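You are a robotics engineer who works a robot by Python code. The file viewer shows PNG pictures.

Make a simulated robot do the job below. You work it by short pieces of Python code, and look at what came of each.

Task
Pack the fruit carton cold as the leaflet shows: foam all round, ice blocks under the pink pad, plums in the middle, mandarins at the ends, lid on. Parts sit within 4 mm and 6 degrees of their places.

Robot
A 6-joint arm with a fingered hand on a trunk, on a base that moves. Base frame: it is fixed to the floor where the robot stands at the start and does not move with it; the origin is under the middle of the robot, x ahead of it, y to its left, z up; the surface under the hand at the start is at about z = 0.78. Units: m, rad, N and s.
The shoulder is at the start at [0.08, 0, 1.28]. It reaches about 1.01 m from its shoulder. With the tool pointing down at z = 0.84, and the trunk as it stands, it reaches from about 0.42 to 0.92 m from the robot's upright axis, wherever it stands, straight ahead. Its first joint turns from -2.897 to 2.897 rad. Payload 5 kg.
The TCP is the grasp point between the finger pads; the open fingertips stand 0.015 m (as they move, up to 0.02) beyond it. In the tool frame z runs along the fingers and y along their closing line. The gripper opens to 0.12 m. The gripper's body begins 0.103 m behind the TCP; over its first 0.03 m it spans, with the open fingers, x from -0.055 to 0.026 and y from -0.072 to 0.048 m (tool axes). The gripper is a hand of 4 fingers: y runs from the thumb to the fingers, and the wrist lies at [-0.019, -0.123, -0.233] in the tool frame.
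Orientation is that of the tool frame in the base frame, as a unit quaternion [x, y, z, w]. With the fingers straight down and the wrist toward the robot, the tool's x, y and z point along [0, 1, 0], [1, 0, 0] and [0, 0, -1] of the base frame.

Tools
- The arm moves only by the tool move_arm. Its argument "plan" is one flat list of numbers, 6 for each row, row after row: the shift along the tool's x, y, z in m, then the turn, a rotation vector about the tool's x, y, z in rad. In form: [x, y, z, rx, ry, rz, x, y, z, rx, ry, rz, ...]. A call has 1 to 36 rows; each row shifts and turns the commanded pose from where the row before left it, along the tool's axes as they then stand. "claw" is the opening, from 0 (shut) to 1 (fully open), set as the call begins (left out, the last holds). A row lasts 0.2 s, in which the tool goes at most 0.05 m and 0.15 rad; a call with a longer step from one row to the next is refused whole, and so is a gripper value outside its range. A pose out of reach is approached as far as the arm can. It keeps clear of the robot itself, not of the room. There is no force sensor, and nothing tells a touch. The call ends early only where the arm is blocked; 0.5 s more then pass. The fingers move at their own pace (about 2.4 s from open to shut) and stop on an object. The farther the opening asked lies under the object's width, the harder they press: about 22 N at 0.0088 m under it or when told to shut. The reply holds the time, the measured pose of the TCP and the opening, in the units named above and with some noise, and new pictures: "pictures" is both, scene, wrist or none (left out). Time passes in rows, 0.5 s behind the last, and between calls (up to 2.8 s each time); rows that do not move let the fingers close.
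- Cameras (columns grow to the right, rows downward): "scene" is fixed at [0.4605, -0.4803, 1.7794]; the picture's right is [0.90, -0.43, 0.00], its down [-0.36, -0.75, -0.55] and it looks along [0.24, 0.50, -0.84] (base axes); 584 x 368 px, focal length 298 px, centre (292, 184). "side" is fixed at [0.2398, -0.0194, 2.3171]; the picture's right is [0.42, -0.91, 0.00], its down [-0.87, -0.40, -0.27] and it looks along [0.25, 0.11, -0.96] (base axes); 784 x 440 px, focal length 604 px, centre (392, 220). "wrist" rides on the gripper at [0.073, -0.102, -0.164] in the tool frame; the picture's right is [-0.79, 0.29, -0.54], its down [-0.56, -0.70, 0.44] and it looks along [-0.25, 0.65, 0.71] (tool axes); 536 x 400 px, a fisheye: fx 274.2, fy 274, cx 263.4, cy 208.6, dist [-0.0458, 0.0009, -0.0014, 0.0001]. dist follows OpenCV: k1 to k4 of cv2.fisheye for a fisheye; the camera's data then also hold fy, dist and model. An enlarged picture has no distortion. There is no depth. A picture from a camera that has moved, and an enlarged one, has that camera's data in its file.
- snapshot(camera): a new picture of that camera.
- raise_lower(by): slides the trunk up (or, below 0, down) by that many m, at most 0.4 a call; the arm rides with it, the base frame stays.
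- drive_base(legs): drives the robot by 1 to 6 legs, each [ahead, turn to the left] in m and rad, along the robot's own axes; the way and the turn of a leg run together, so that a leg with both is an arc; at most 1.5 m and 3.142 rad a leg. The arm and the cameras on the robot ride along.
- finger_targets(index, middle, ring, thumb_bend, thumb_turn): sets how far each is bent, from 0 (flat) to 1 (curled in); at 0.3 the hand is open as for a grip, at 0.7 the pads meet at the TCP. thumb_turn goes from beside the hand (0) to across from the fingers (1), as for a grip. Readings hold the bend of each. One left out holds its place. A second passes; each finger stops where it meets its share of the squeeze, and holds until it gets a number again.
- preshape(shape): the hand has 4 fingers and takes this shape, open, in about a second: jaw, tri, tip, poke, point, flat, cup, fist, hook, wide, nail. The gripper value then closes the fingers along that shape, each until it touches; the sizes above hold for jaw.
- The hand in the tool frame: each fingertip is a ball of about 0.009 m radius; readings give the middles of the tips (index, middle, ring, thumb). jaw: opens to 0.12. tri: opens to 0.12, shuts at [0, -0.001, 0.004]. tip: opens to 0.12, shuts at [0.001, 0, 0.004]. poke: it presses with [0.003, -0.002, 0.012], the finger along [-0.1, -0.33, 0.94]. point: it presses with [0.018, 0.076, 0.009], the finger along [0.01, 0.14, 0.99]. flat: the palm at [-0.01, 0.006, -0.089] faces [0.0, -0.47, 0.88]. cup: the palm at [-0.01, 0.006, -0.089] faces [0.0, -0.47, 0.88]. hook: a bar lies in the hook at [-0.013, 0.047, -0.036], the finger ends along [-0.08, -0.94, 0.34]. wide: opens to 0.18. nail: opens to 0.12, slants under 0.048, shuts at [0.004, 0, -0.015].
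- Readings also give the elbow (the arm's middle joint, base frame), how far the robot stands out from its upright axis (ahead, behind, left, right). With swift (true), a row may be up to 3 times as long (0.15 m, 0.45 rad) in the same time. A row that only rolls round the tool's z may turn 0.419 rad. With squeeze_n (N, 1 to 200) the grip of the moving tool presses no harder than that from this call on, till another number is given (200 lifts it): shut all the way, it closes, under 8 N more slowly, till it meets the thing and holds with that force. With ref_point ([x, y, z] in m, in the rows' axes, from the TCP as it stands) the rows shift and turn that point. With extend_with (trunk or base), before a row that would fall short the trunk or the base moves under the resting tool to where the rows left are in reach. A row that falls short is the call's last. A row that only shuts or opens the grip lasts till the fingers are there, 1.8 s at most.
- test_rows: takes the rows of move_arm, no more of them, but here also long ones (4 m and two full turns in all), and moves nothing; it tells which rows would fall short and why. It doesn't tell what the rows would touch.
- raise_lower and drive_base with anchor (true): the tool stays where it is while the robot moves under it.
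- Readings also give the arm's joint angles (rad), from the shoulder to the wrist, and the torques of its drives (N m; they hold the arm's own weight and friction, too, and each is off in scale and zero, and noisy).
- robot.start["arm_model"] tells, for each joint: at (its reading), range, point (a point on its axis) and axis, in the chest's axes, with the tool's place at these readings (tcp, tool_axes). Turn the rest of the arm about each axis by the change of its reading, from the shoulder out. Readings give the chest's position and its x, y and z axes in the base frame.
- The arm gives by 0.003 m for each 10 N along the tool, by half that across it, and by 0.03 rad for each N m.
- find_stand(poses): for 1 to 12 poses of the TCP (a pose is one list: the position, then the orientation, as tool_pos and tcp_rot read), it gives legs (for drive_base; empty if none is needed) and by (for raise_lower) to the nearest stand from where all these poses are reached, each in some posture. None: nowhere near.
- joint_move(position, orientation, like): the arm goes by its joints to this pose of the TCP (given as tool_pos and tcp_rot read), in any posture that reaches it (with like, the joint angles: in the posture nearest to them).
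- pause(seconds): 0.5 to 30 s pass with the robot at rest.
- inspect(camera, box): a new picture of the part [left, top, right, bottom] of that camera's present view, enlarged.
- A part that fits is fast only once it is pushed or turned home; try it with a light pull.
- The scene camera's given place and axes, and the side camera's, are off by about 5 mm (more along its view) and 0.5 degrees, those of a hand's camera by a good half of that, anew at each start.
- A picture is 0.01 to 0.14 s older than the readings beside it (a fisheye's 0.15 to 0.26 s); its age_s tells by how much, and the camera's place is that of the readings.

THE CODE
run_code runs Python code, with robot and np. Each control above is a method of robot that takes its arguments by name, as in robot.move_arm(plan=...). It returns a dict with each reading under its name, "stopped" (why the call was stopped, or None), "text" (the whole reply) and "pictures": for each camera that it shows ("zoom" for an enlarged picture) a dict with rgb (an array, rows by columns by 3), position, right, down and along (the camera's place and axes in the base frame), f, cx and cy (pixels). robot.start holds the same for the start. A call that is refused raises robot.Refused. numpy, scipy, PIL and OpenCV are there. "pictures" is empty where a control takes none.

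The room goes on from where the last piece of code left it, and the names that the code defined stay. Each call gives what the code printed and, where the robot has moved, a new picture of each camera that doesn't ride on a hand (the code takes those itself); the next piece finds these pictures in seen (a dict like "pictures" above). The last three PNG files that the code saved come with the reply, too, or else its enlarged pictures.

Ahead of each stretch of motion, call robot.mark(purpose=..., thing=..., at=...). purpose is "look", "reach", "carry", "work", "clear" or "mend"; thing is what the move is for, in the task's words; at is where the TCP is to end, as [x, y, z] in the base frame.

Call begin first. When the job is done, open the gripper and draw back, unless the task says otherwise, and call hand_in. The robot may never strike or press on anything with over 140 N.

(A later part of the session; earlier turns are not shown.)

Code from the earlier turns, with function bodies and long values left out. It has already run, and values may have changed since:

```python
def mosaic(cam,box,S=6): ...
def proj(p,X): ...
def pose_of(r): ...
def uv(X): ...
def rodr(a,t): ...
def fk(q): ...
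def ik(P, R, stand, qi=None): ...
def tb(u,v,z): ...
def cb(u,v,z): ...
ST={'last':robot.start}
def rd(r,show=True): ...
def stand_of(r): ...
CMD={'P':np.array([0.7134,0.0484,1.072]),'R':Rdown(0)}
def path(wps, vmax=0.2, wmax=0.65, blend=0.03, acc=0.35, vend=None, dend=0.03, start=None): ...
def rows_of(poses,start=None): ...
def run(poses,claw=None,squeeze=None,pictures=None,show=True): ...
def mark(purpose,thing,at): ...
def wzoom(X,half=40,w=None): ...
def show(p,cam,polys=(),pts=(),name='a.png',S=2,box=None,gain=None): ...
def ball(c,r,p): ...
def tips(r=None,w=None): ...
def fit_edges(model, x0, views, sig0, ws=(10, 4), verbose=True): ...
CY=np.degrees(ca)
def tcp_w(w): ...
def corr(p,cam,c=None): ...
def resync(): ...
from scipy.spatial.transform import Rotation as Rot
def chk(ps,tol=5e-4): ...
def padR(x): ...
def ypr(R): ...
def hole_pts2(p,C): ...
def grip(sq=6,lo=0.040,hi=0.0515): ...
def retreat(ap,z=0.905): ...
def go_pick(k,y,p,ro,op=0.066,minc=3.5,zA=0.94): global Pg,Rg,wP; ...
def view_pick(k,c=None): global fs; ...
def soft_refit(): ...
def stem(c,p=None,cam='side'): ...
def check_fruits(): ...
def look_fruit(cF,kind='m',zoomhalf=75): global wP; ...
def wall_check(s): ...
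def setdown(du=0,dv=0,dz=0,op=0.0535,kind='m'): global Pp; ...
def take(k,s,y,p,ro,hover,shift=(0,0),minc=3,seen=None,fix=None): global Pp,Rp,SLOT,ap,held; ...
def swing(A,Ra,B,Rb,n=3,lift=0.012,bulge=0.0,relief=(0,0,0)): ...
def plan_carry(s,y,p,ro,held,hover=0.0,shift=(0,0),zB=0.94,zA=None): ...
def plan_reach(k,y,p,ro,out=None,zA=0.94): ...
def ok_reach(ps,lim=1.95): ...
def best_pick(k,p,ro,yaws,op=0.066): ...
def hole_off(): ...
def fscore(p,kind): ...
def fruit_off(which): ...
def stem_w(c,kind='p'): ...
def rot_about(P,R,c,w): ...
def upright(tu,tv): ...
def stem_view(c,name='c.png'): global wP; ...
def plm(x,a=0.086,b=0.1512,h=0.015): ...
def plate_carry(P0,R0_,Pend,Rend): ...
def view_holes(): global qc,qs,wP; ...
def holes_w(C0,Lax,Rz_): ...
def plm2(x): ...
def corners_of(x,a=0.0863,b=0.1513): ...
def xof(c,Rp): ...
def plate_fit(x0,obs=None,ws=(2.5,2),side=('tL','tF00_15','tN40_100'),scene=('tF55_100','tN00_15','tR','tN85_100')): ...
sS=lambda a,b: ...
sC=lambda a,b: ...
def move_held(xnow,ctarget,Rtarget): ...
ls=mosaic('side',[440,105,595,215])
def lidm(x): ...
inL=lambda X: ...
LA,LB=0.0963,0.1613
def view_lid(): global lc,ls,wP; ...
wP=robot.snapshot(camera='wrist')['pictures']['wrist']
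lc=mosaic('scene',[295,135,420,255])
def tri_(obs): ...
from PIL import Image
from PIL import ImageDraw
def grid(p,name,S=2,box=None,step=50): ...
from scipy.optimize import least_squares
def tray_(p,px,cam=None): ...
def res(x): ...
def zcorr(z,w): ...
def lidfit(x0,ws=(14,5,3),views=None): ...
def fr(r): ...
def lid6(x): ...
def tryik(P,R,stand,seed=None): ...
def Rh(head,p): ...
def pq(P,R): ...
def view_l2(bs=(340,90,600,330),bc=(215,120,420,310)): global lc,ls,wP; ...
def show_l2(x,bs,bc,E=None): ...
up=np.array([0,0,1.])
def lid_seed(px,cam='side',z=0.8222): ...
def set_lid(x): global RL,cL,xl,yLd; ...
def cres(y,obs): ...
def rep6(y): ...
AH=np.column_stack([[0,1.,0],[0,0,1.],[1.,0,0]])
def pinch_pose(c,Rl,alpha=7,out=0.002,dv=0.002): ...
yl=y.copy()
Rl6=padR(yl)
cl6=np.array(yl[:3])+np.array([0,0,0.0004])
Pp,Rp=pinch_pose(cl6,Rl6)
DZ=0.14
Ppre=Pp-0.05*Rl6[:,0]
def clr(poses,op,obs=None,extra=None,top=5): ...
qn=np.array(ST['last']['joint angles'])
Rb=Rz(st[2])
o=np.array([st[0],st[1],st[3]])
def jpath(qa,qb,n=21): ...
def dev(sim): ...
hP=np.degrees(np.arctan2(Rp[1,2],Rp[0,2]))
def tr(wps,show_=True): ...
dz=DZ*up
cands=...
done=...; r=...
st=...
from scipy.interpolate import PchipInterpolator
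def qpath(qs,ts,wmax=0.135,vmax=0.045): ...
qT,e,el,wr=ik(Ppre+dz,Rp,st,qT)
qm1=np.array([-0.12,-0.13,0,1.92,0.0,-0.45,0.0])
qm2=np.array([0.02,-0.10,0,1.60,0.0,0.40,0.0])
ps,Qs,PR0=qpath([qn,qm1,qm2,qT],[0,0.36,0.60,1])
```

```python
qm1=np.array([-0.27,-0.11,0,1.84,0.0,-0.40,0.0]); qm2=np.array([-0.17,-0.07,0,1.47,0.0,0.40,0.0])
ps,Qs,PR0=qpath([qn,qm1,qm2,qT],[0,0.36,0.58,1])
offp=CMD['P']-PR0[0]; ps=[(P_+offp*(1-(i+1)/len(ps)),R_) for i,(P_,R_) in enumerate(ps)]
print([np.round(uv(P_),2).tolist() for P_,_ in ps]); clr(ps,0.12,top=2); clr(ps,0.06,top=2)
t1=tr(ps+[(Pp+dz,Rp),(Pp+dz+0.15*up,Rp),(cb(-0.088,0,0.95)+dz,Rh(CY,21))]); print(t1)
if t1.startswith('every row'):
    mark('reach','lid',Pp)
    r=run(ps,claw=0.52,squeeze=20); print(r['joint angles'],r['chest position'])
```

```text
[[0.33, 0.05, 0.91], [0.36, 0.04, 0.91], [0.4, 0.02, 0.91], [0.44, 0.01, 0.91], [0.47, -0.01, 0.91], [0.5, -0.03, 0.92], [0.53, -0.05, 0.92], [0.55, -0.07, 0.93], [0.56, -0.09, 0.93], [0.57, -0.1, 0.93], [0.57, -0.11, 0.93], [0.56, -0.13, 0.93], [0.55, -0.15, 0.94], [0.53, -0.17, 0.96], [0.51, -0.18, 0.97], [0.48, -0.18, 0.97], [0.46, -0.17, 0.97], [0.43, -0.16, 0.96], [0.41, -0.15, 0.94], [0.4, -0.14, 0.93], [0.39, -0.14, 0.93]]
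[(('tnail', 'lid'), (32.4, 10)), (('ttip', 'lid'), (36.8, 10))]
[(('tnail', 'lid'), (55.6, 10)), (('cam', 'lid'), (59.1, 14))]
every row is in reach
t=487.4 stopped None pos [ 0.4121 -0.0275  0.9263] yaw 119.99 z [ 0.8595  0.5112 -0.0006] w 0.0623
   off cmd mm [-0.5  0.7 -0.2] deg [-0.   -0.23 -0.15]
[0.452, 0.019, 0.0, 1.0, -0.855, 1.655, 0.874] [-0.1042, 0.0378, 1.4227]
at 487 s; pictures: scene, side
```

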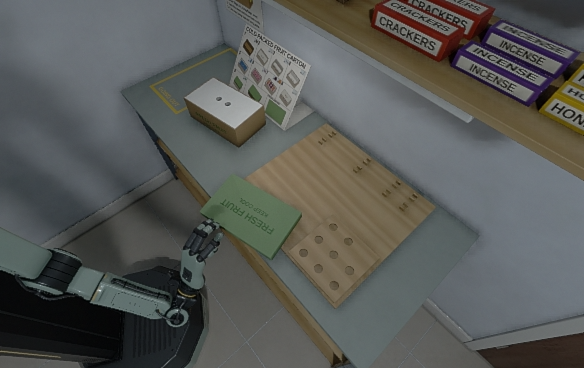

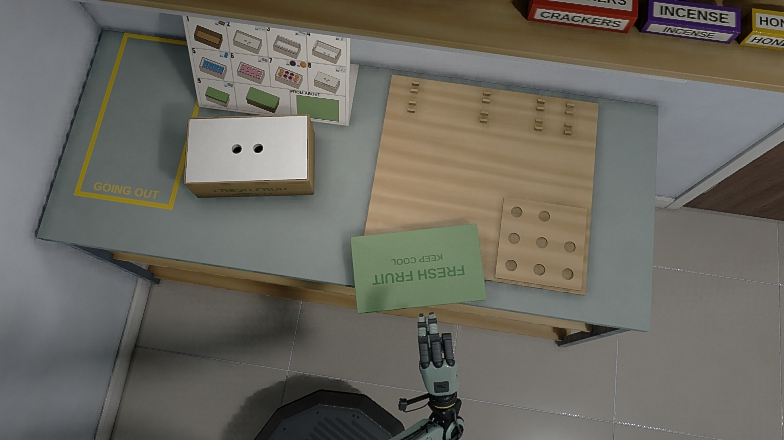

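```python
mark('reach','lid',Pp)
r=rd(robot.raise_lower(by=-0.14)); print(r['joint angles'],r['chest position'],uv(pose_of(r)[0]))
CMD['P'],CMD['R']=pose_of(r); resync(); st=stand_of(ST['last'])
bs=(335,205,505,350); bc=(165,165,315,300); view_l2(bs,bc); show_l2(None,bs,bc,lid6(yl))
inL6=lambda X:np.round(1000*(np.array(X)-cl6)@Rl6,1)
print([inL6(t).tolist() for t in tips()], np.round(1000*np.array(r['fingertips']),1).tolist())
```

```text
t=489.5 stopped None pos [ 0.4117 -0.027   0.7884] yaw 117.14 z [ 0.8595  0.5111 -0.0031] w 0.0623
[0.454, 0.021, 0.0, 0.998, -0.857, 1.656, 0.874] [-0.1045, 0.0393, 1.2842] [ 0.3884 -0.1391  0.7884]
24 true - mine mm [ 0.9 -1.4 -1.5] deg [0.17 0.21 0.14]
[[-139.0, 14.6, 23.9], [-138.7, -7.4, 24.7], [-214.6, -29.0, -15.0], [-149.7, 3.2, -56.7]] [[11.0, 40.1, 4.6], [-11.0, 40.9, 4.9], [-32.6, -7.8, -65.6], [-0.1, -41.2, 3.8]]
at 490 s; pictures: scene, side, a.png, b.png, c.png
```

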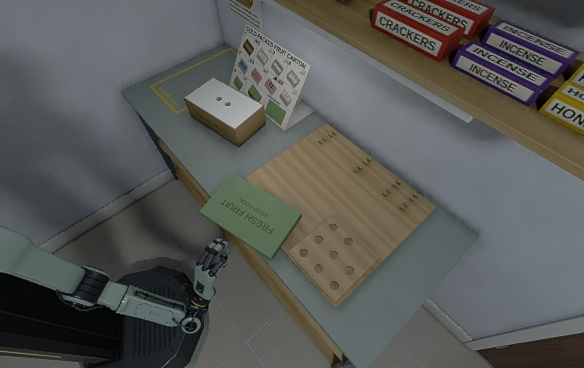

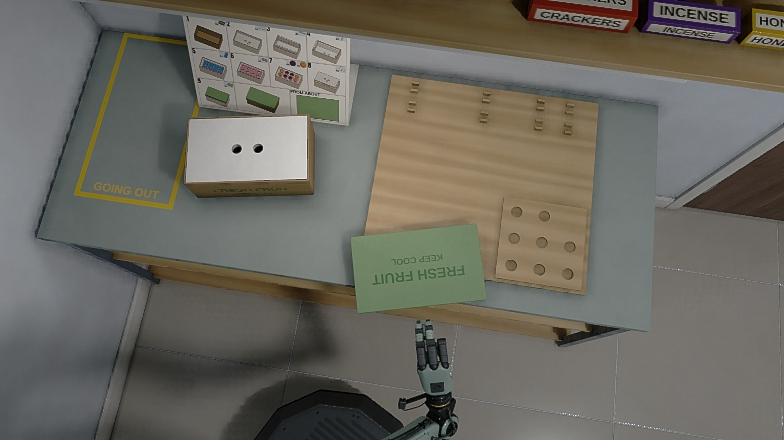

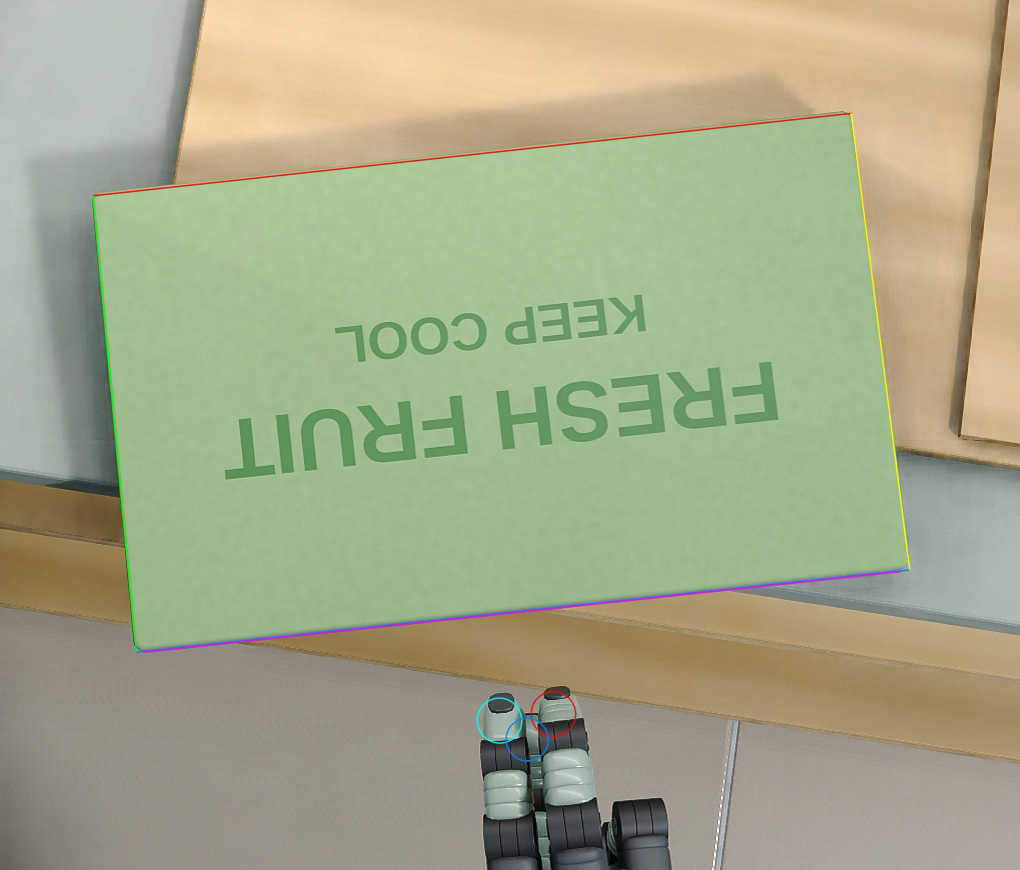

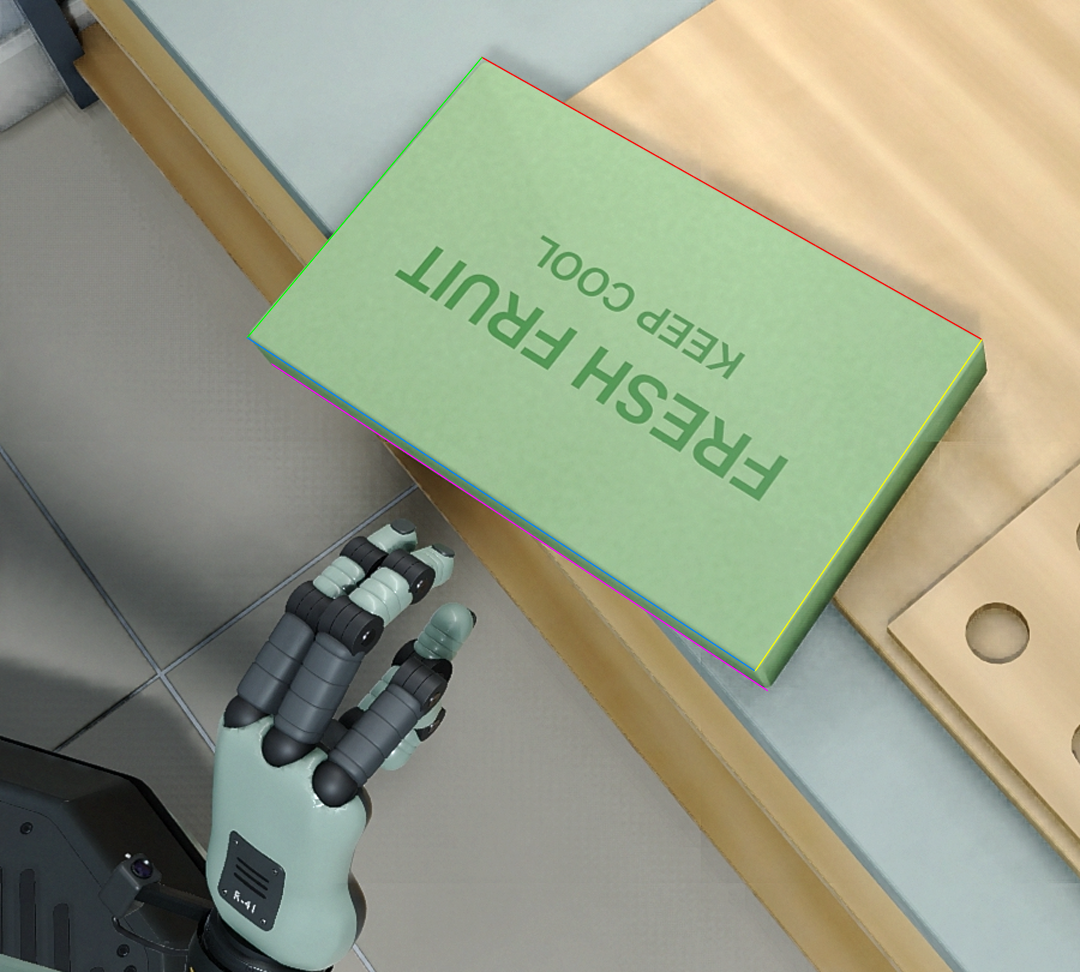

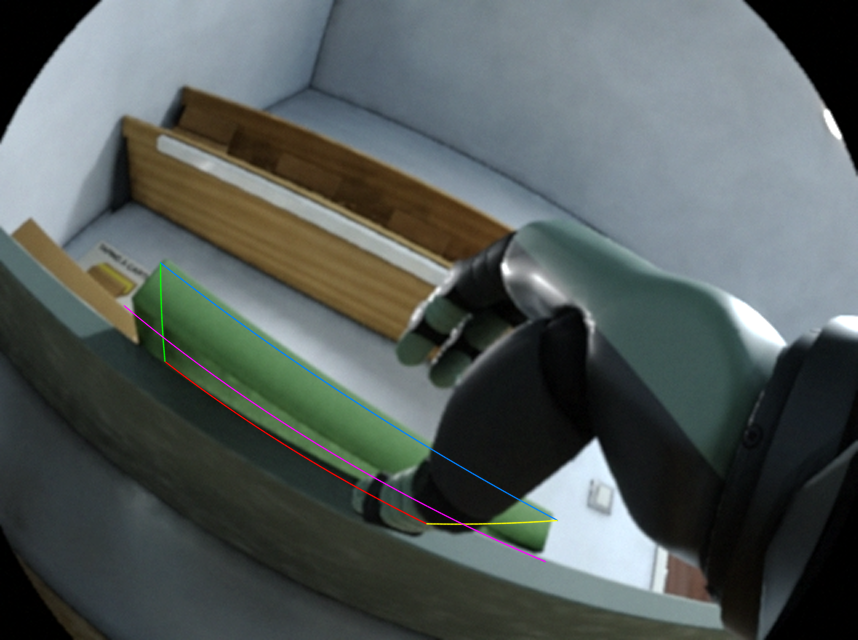

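```python
def zshow(z,pl,name,S=2,g=0.6,pts=()):
    im=Image.fromarray(z['rgb']).resize((int(z['rgb'].shape[1]*S),int(z['rgb'].shape[0]*S)),Image.LANCZOS); a=np.asarray(im).astype(float); a=255*(a/np.percentile(a,99.5)).clip(0,1)**g; im=Image.fromarray(a.astype(np.uint8)); d=ImageDraw.Draw(im)
    cols=[(255,0,0),(0,255,0),(0,128,255),(255,255,0),(255,0,255),(0,255,255)]
    for i,X in enumerate(pl):
        X=np.array(X); X=X[(X-z['position'])@z['along']>0.02]
        if len(X)>1: d.line([tuple(p) for p in S*proj(z,X)-0.5],fill=cols[i%6])
    im.save(name)
def wz(X,half): return zcorr(wzoom(X,half=half,w=wP),wP)
def Lp(u,v,z,c=None,R_=None): return (cl6 if c is None else c)+(Rl6 if R_ is None else R_)@np.array([u,v,z])
def wall_lines(c=None,R_=None):
    vs=np.linspace(-LB,LB,40)
    return [[Lp(-LA,v,0,c,R_) for v in vs],[Lp(-LA,v,-0.035,c,R_) for v in vs],[Lp(-LA+0.003,v,-0.035,c,R_) for v in vs],[Lp(-LA,LB,0,c,R_),Lp(-LA,LB,-0.035,c,R_),Lp(0,LB,-0.035,c,R_)],[Lp(-LA,-LB,0,c,R_),Lp(-LA,-LB,-0.035,c,R_),Lp(0,-LB,-0.035,c,R_)]]
zA=wz(Lp(-LA,LB-0.015,-0.025),42); zB=wz(Lp(-LA,0.02,-0.02),50); zC=wz(Lp(-LA,-LB+0.03,-0.02),34)
T=tips()
zshow(zA,wall_lines(),'a.png'); zshow(zB,wall_lines()+[ball(t,0.009,zB) for t in T],'b.png'); zshow(zC,wall_lines(),'c.png')
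```

```text
at 490 s; pictures: a.png, b.png, c.png
```

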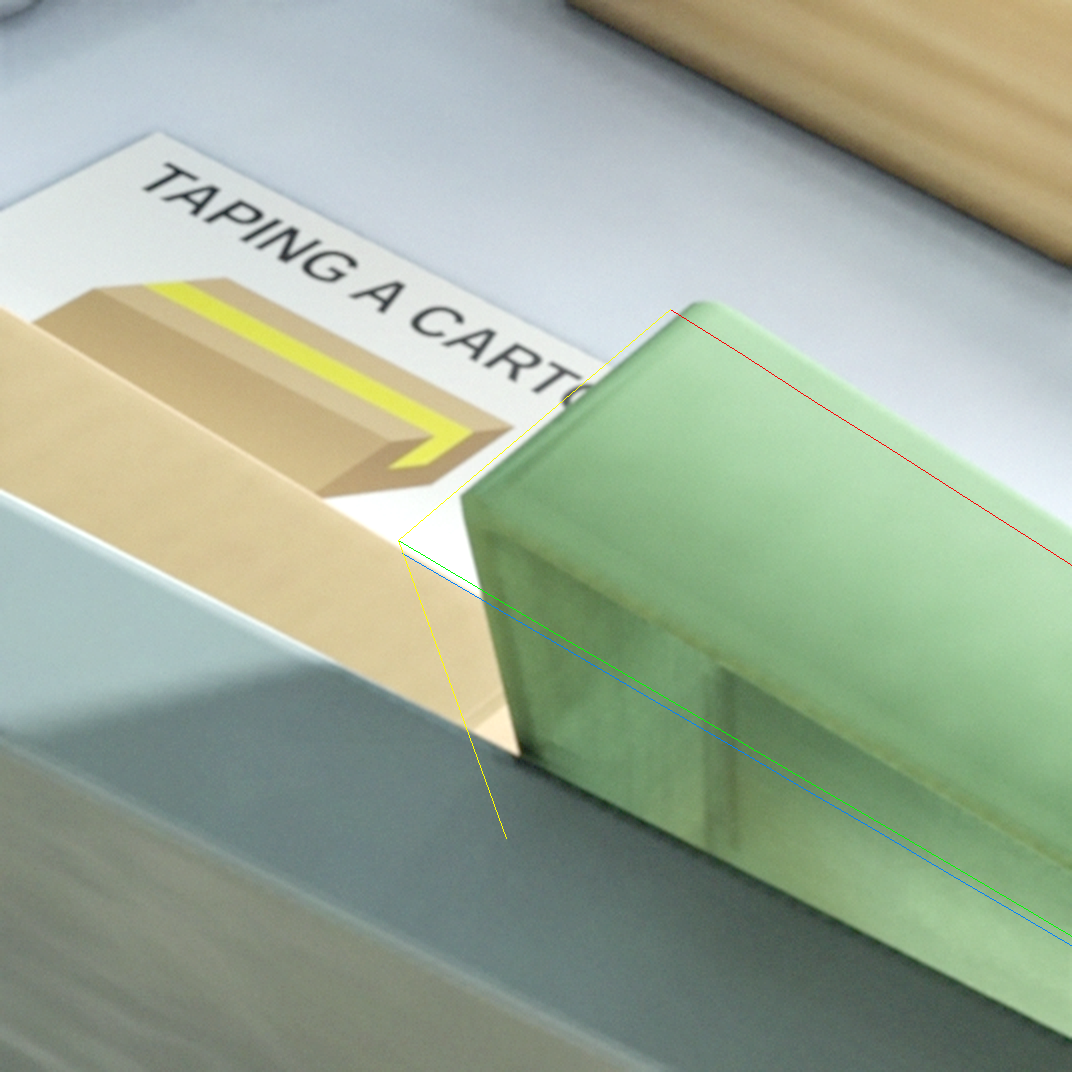

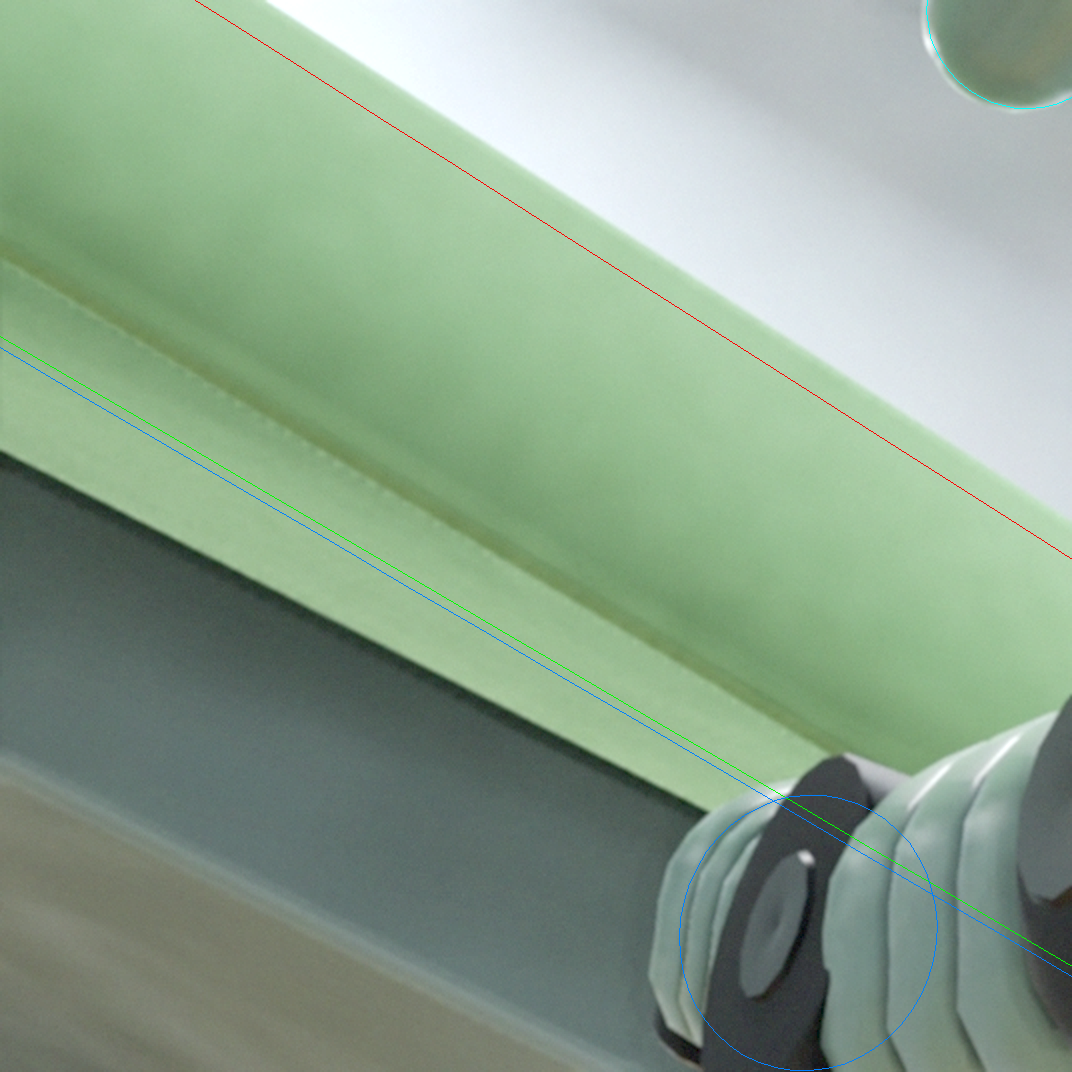

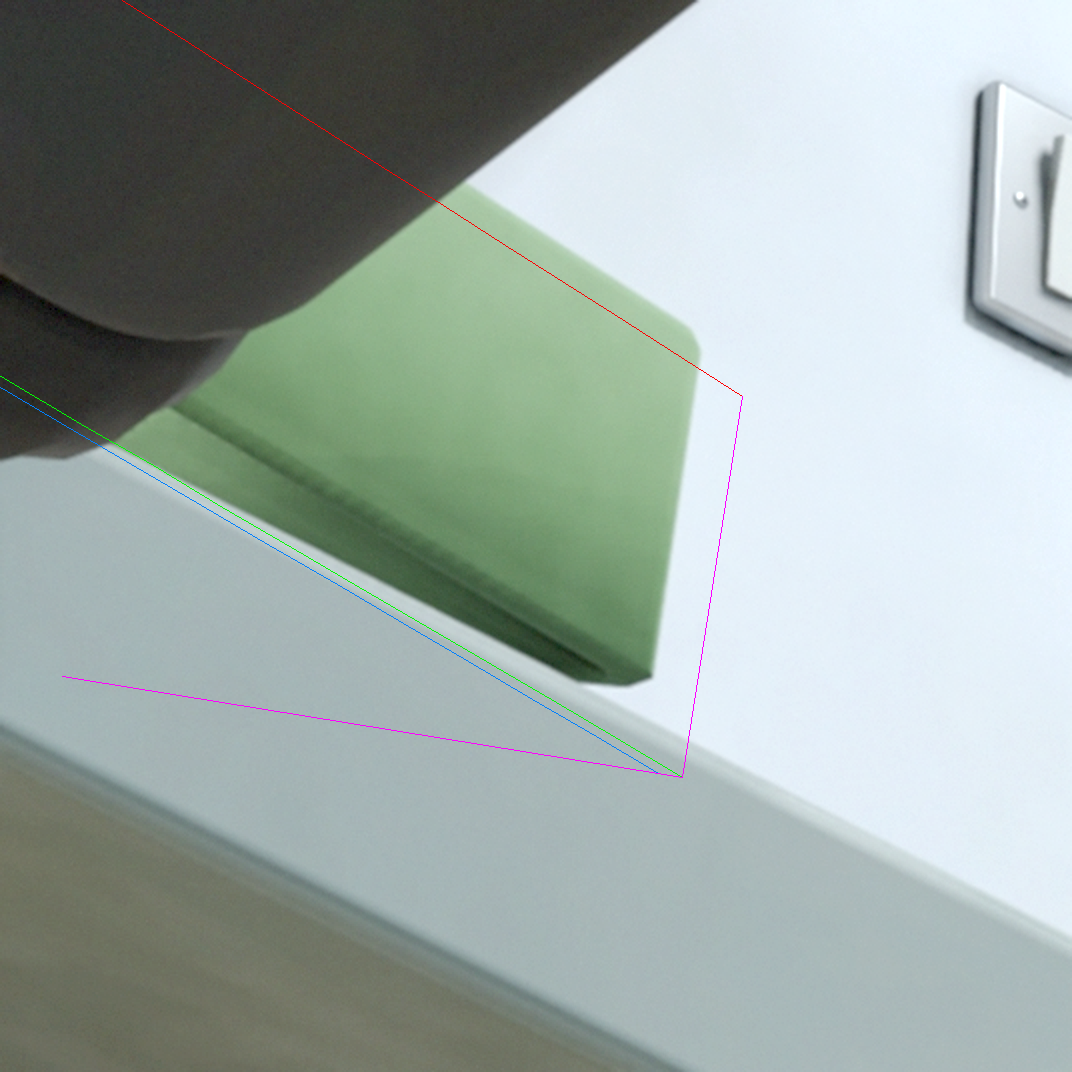

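```python
cS=corr(ls,'side'); cC=corr(lc,'scene')
def lid7(x):
    E=plm(x[:6],LA-0.0004,LB-0.0004,x[6]-0.0005); A,B=E['bN']; E['bNl']=(A+(B-A)*0.62,B); E['bNr']=(A,A+(B-A)*0.4); return E
x7,sd=fit_edges(lid7,np.r_[yl,0.034],[(ls,'side',{'bF':0,'tL':0,'tR':0,'tN':0},1.0),(lc,'scene',{'tF':0,'tL':0,'bR':0,'bN':0},1.0)],[0.004,0.004,0.004,0.03,0.03,0.02,0.004],ws=(5,3))
rep6(x7[:6]); print('h',x7[6],sd)
Pm,Rm_=tcp_w(wP)
WO=[(zA,(-1,1,1),(462,495)),(zA,(-1,1,0),(706,292)),(zC,(-1,-1,1),(653,677)),(zC,(-1,-1,0),(703,336))]
def wres(x):
    c=np.array(x[:3]); R_=padR(x[:6]); h=x[6]; out=[]
    for z,(a,b,k),px in WO:
        X=c+R_@np.array([a*(LA-0.0004*(1-k)),b*(LB-0.0002),-h if k else -0.0005]); out+=list((2*proj(z,X)-np.array(px))/4)
    A,B=[2*proj(zB,c+R_@np.array([-LA+0.0004,v,-0.0005])) for v in (0.06,-0.02)]; n=np.array([-(B-A)[1],(B-A)[0]]); n/=np.linalg.norm(n)
    out+=[(np.array(p)-A)@n/4 for p in ((268,0),(1072,526))]
    return np.r_[out,(x[3:6]-x7[3:6])/np.radians([1.0,0.7,0.7])]
s=least_squares(wres,x7,x_scale=[1e-3]*3+[0.01]*3+[1e-3]); xw=s.x; print(np.round(s.fun,1)); rep6(xw[:6]); print('h',xw[6],np.sqrt(np.diag(np.linalg.inv(s.jac.T@s.jac))))
for nm,x_ in (('ext',x7),('wrist',xw)):
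    R_=padR(x_[:6]); print(nm,'near bottom mid in tool',np.round(1000*Rm_.T@(x_[:3]+R_@np.array([-LA,0,-x_[6]])-Pm),1),'near top mid',np.round(1000*Rm_.T@(x_[:3]+R_@np.array([-LA,0,0])-Pm),1))
m7=mosaic('side',[410,298,440,335]); m8=mosaic('scene',[208,230,238,262]); T=tips()
show(m7,'side',[ball(t,0.009,corr(m7,'side')) for t in T],name='a.png',S=5,box=(0,0,180,222)); show(m8,'scene',[ball(t,0.009,corr(m8,'scene')) for t in T],name='b.png',S=5,box=(0,0,180,192))
```

```text
si:tL(n40 0.9/0.3) si:tR(n36 0.3/0.5) si:tN(n38 0.8/0.4) sc:tF(n40 0.1/0.4) sc:tL(n40 -0.3/1.0) sc:bR(n40 0.5/0.3) sc:bN(n40 -1.0/0.3)
centre uv [ 0.5292 -0.1033  0.8214] yaw rel U 15.2 far side up 6.4 left up -3.0
 bottom corners [[0.585, 0.077, 0.789], [0.667, -0.235, 0.806], [0.482, -0.285, 0.784], [0.4, 0.027, 0.767]] near bottom mid [ 0.4411 -0.1292  0.7759]
h 0.03853907363377598 [0.0002 0.0002 0.0006 0.0058 0.0055 0.0014 0.0012]
[ 0.2  0.  -0.2 -0.1 -0.2  0.1  0.1  0.1 -0.6  0.8  0.4  0.4  0.4]
centre uv [ 0.5327 -0.101   0.827 ] yaw rel U 15.4 far side up 6.3 left up -2.6
 bottom corners [[0.587, 0.08, 0.796], [0.671, -0.232, 0.81], [0.487, -0.283, 0.789], [0.402, 0.029, 0.774]] near bottom mid [ 0.4446 -0.127   0.7816]
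h 0.03313563557889882 [0.0008 0.0003 0.0011 0.0069 0.0094 0.0097 0.0004]
ext near bottom mid in tool [ -3.3 -16.1  53.9] near top mid [-3.1 22.2 49.5]
wrist near bottom mid in tool [-2.4 -4.9 57.2] near top mid [-2.5 28.  53.5]
at 490 s; pictures: a.png, b.png
```

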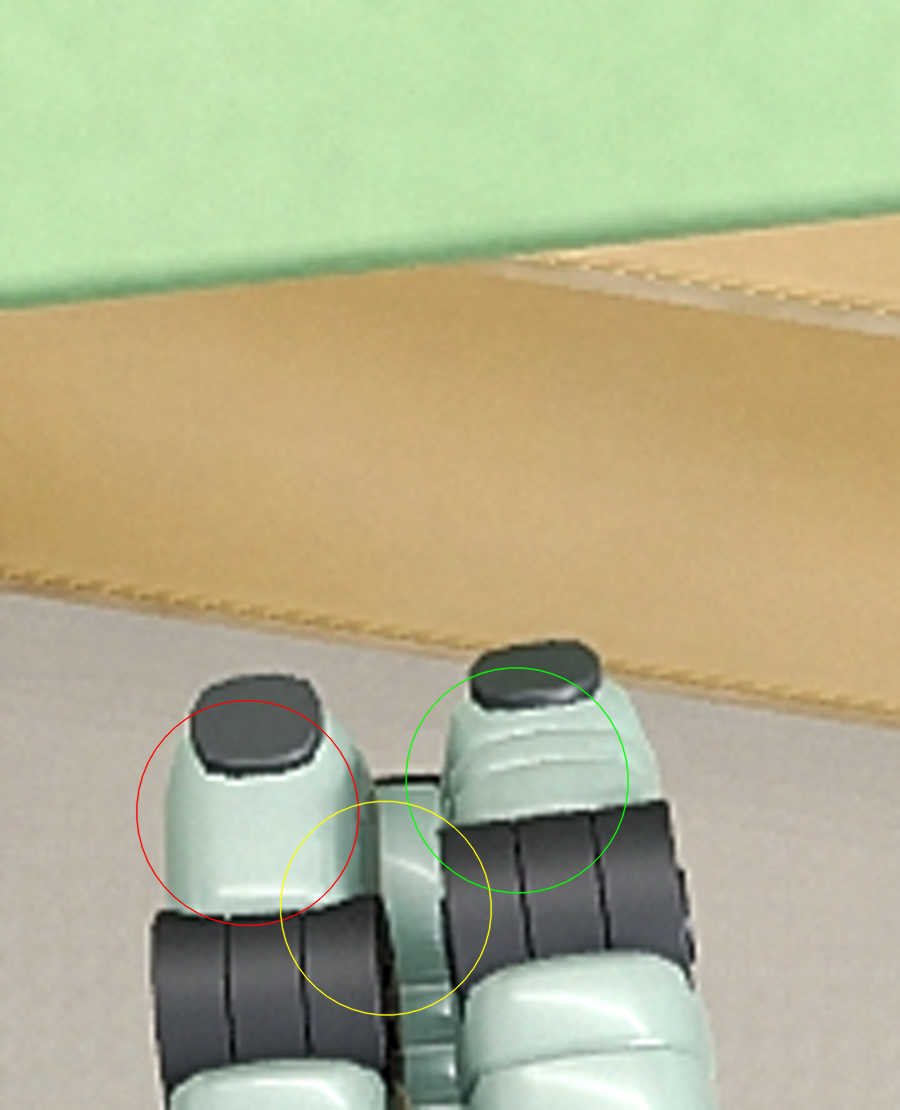

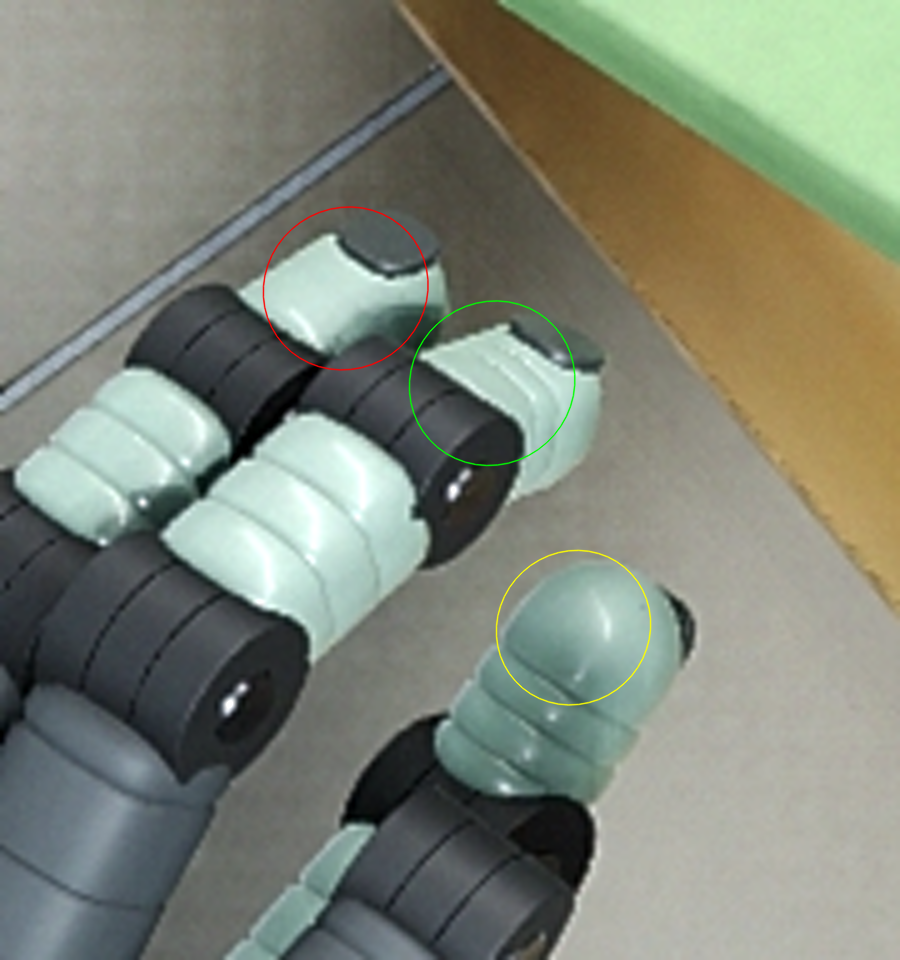

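```python
LH=0.033
xa=(x7[:6]+xw[:6])/2; Rl6=padR(xa)
ntm=Pm+Rm_@np.array([-0.001,0.025,0.050]); cl6=ntm+LA*Rl6[:,0]
def pinch_pose(c,Rl,alpha=7,out=0.002,dv=0.0):
    Rr=Rl@AH@rodr(np.array([1.,0,0]),np.radians(alpha))
    th=c+Rl@np.array([-LA-out,dv,-LH-0.0093])
    return th-Rr@np.array([0,-0.0262,0.0038]),Rr
Pp,Rp=pinch_pose(cl6,Rl6); print(np.round(1000*Rm_.T@(Pp-Pm),1))
ps=path([(Pp,Rp)],vmax=0.07,acc=0.2,vend=0.03,dend=0.012); chk(ps)
mark('reach','lid',Pp)
r=run(ps,claw=0.42)
print([inL6(t).tolist() for t in tips()], np.round(1000*np.array(r['fingertips']),1).tolist())
def pinch_view():
    global wP,m7,m8,zB
    wP=robot.snapshot(camera='wrist')['pictures']['wrist']; T=tips(); P,R=pose_of(ST['last'])
    a=proj(corr(robot.start['pictures']['side'],'side'),P); b=proj(corr(robot.start['pictures']['scene'],'scene'),P)
    m7=mosaic('side',[int(a[0])-15,int(a[1])-16,int(a[0])+15,int(a[1])+19]); m8=mosaic('scene',[int(b[0])-17,int(b[1])-14,int(b[0])+13,int(b[1])+18])
    show(m7,'side',[ball(t,0.009,corr(m7,'side')) for t in T],name='a.png',S=5,box=(0,0,180,210)); show(m8,'scene',[ball(t,0.009,corr(m8,'scene')) for t in T],name='b.png',S=5,box=(0,0,180,192))
    zB=wz(P+R@np.array([0.012,-0.002,0]),62); zshow(zB,[ball(t,0.009,zB) for t in T],'c.png')
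pinch_view()
```

```text
[-1.   9.  49.2]
rows 7 err 0.0000 j6 1.65 elbow bend 0.99 elbow z 0.88
t=491.2 stopped None pos [ 0.4542 -0.0032  0.7977] yaw 110.85 z [ 0.858   0.5136 -0.0093] w 0.0505
   off cmd mm [-0.1 -0.9  0.4] deg [-0.11 -0.17 -0.01]
[[-90.5, 10.8, 17.9], [-90.1, -13.1, 17.4], [-165.4, -33.3, -15.2], [-101.1, -0.9, -50.7]] [[11.4, 34.2, 4.8], [-12.5, 33.7, 5.3], [-32.6, -7.8, -65.6], [-0.1, -35.2, 2.5]]
at 491 s; pictures: scene, side, a.png, b.png, c.png
```

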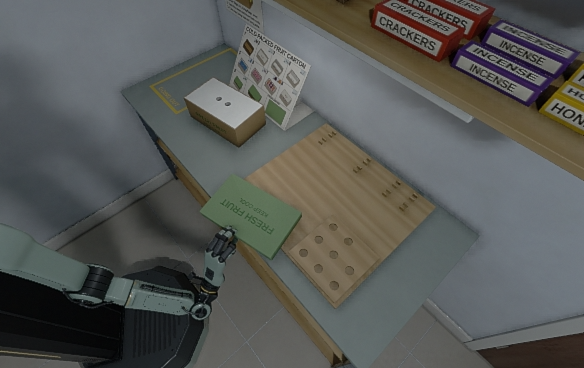

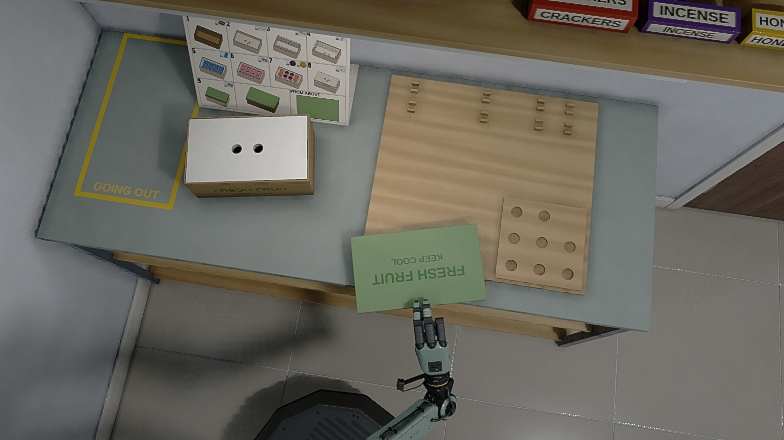

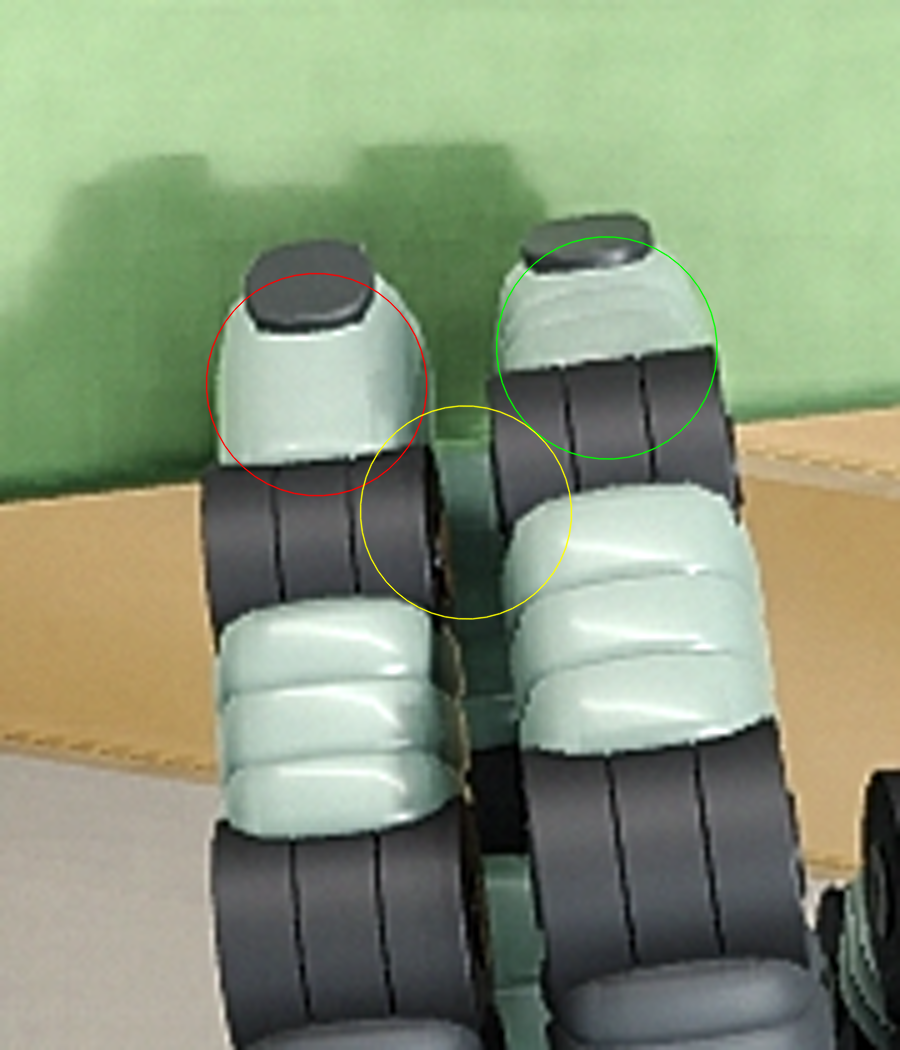

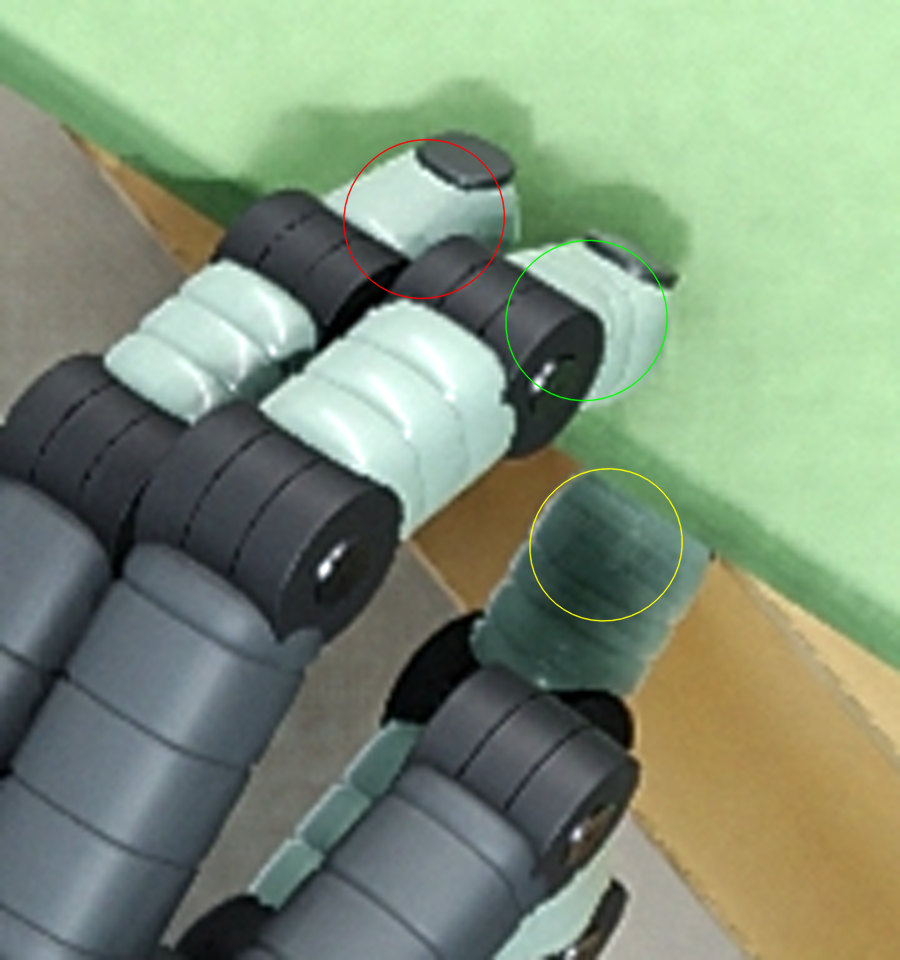

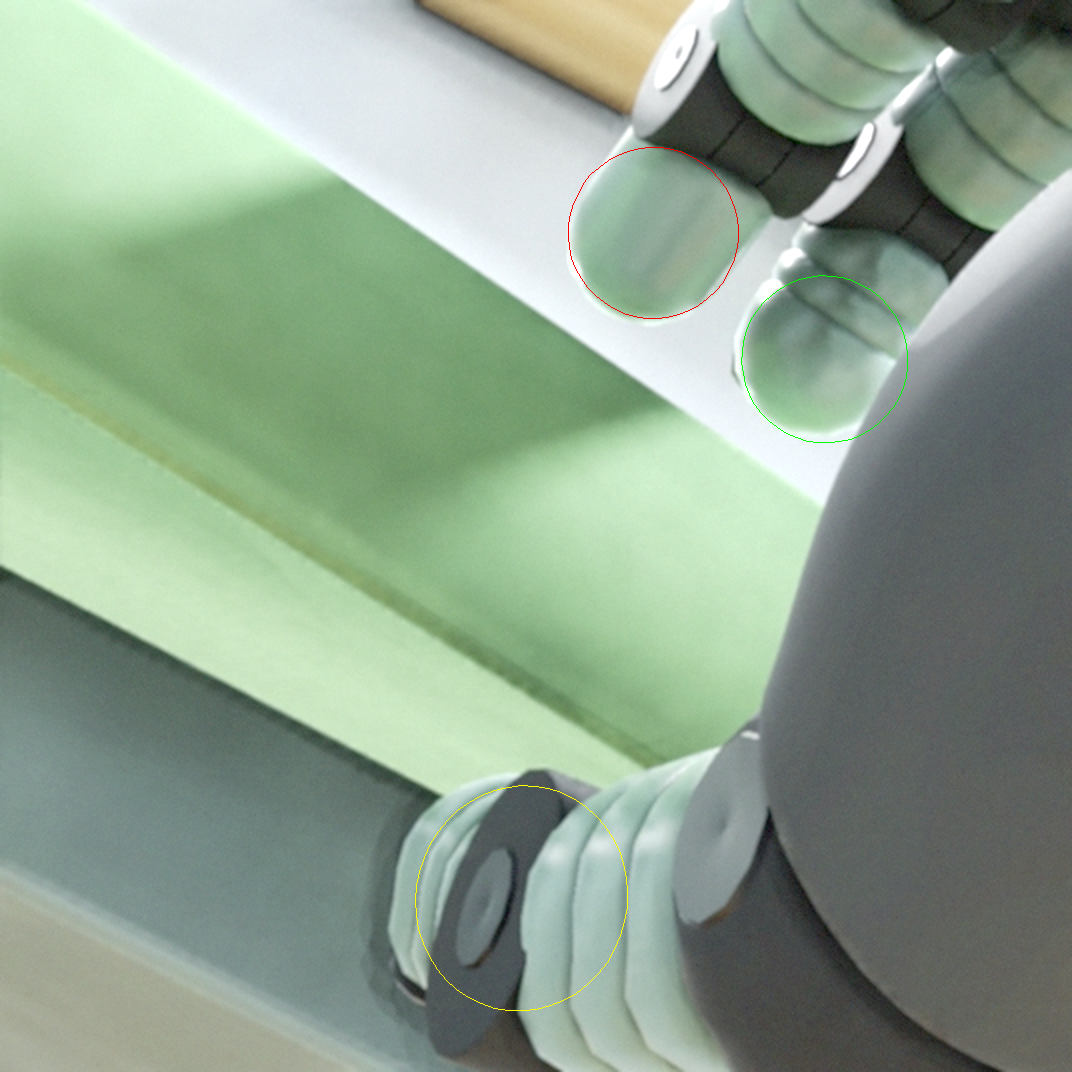

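```python
Pp=Pp+0.001*Rl6[:,0]+0.001*Rl6[:,1]
mark('reach','lid',Pp)
r=run([(Pp,Rp)]*6,claw=0.0,squeeze=18)
print([inL6(t).tolist() for t in tips()], np.round(1000*np.array(r['fingertips']),1).tolist(),r['joint torques'])
pinch_view()
```

```text
t=492.9 stopped None pos [ 0.4554 -0.0006  0.7977] yaw 112.93 z [ 0.8589  0.512  -0.0073] w 0.0288
   off cmd mm [0.8 0.3 0.3] deg [-0.08 -0.28 -0.12]
[[-89.5, 11.7, 6.9], [-90.0, -10.8, 6.9], [-169.1, -31.9, -15.8], [-97.3, 0.7, -41.1]] [[10.8, 23.3, 4.8], [-11.7, 23.2, 4.3], [-32.9, -8.8, -71.5], [-0.1, -25.3, 2.7]] [0.69, 8.27, -1.63, 6.65, 1.65, 0.59, 0.14]
at 493 s; pictures: scene, side, a.png, b.png, c.png
```

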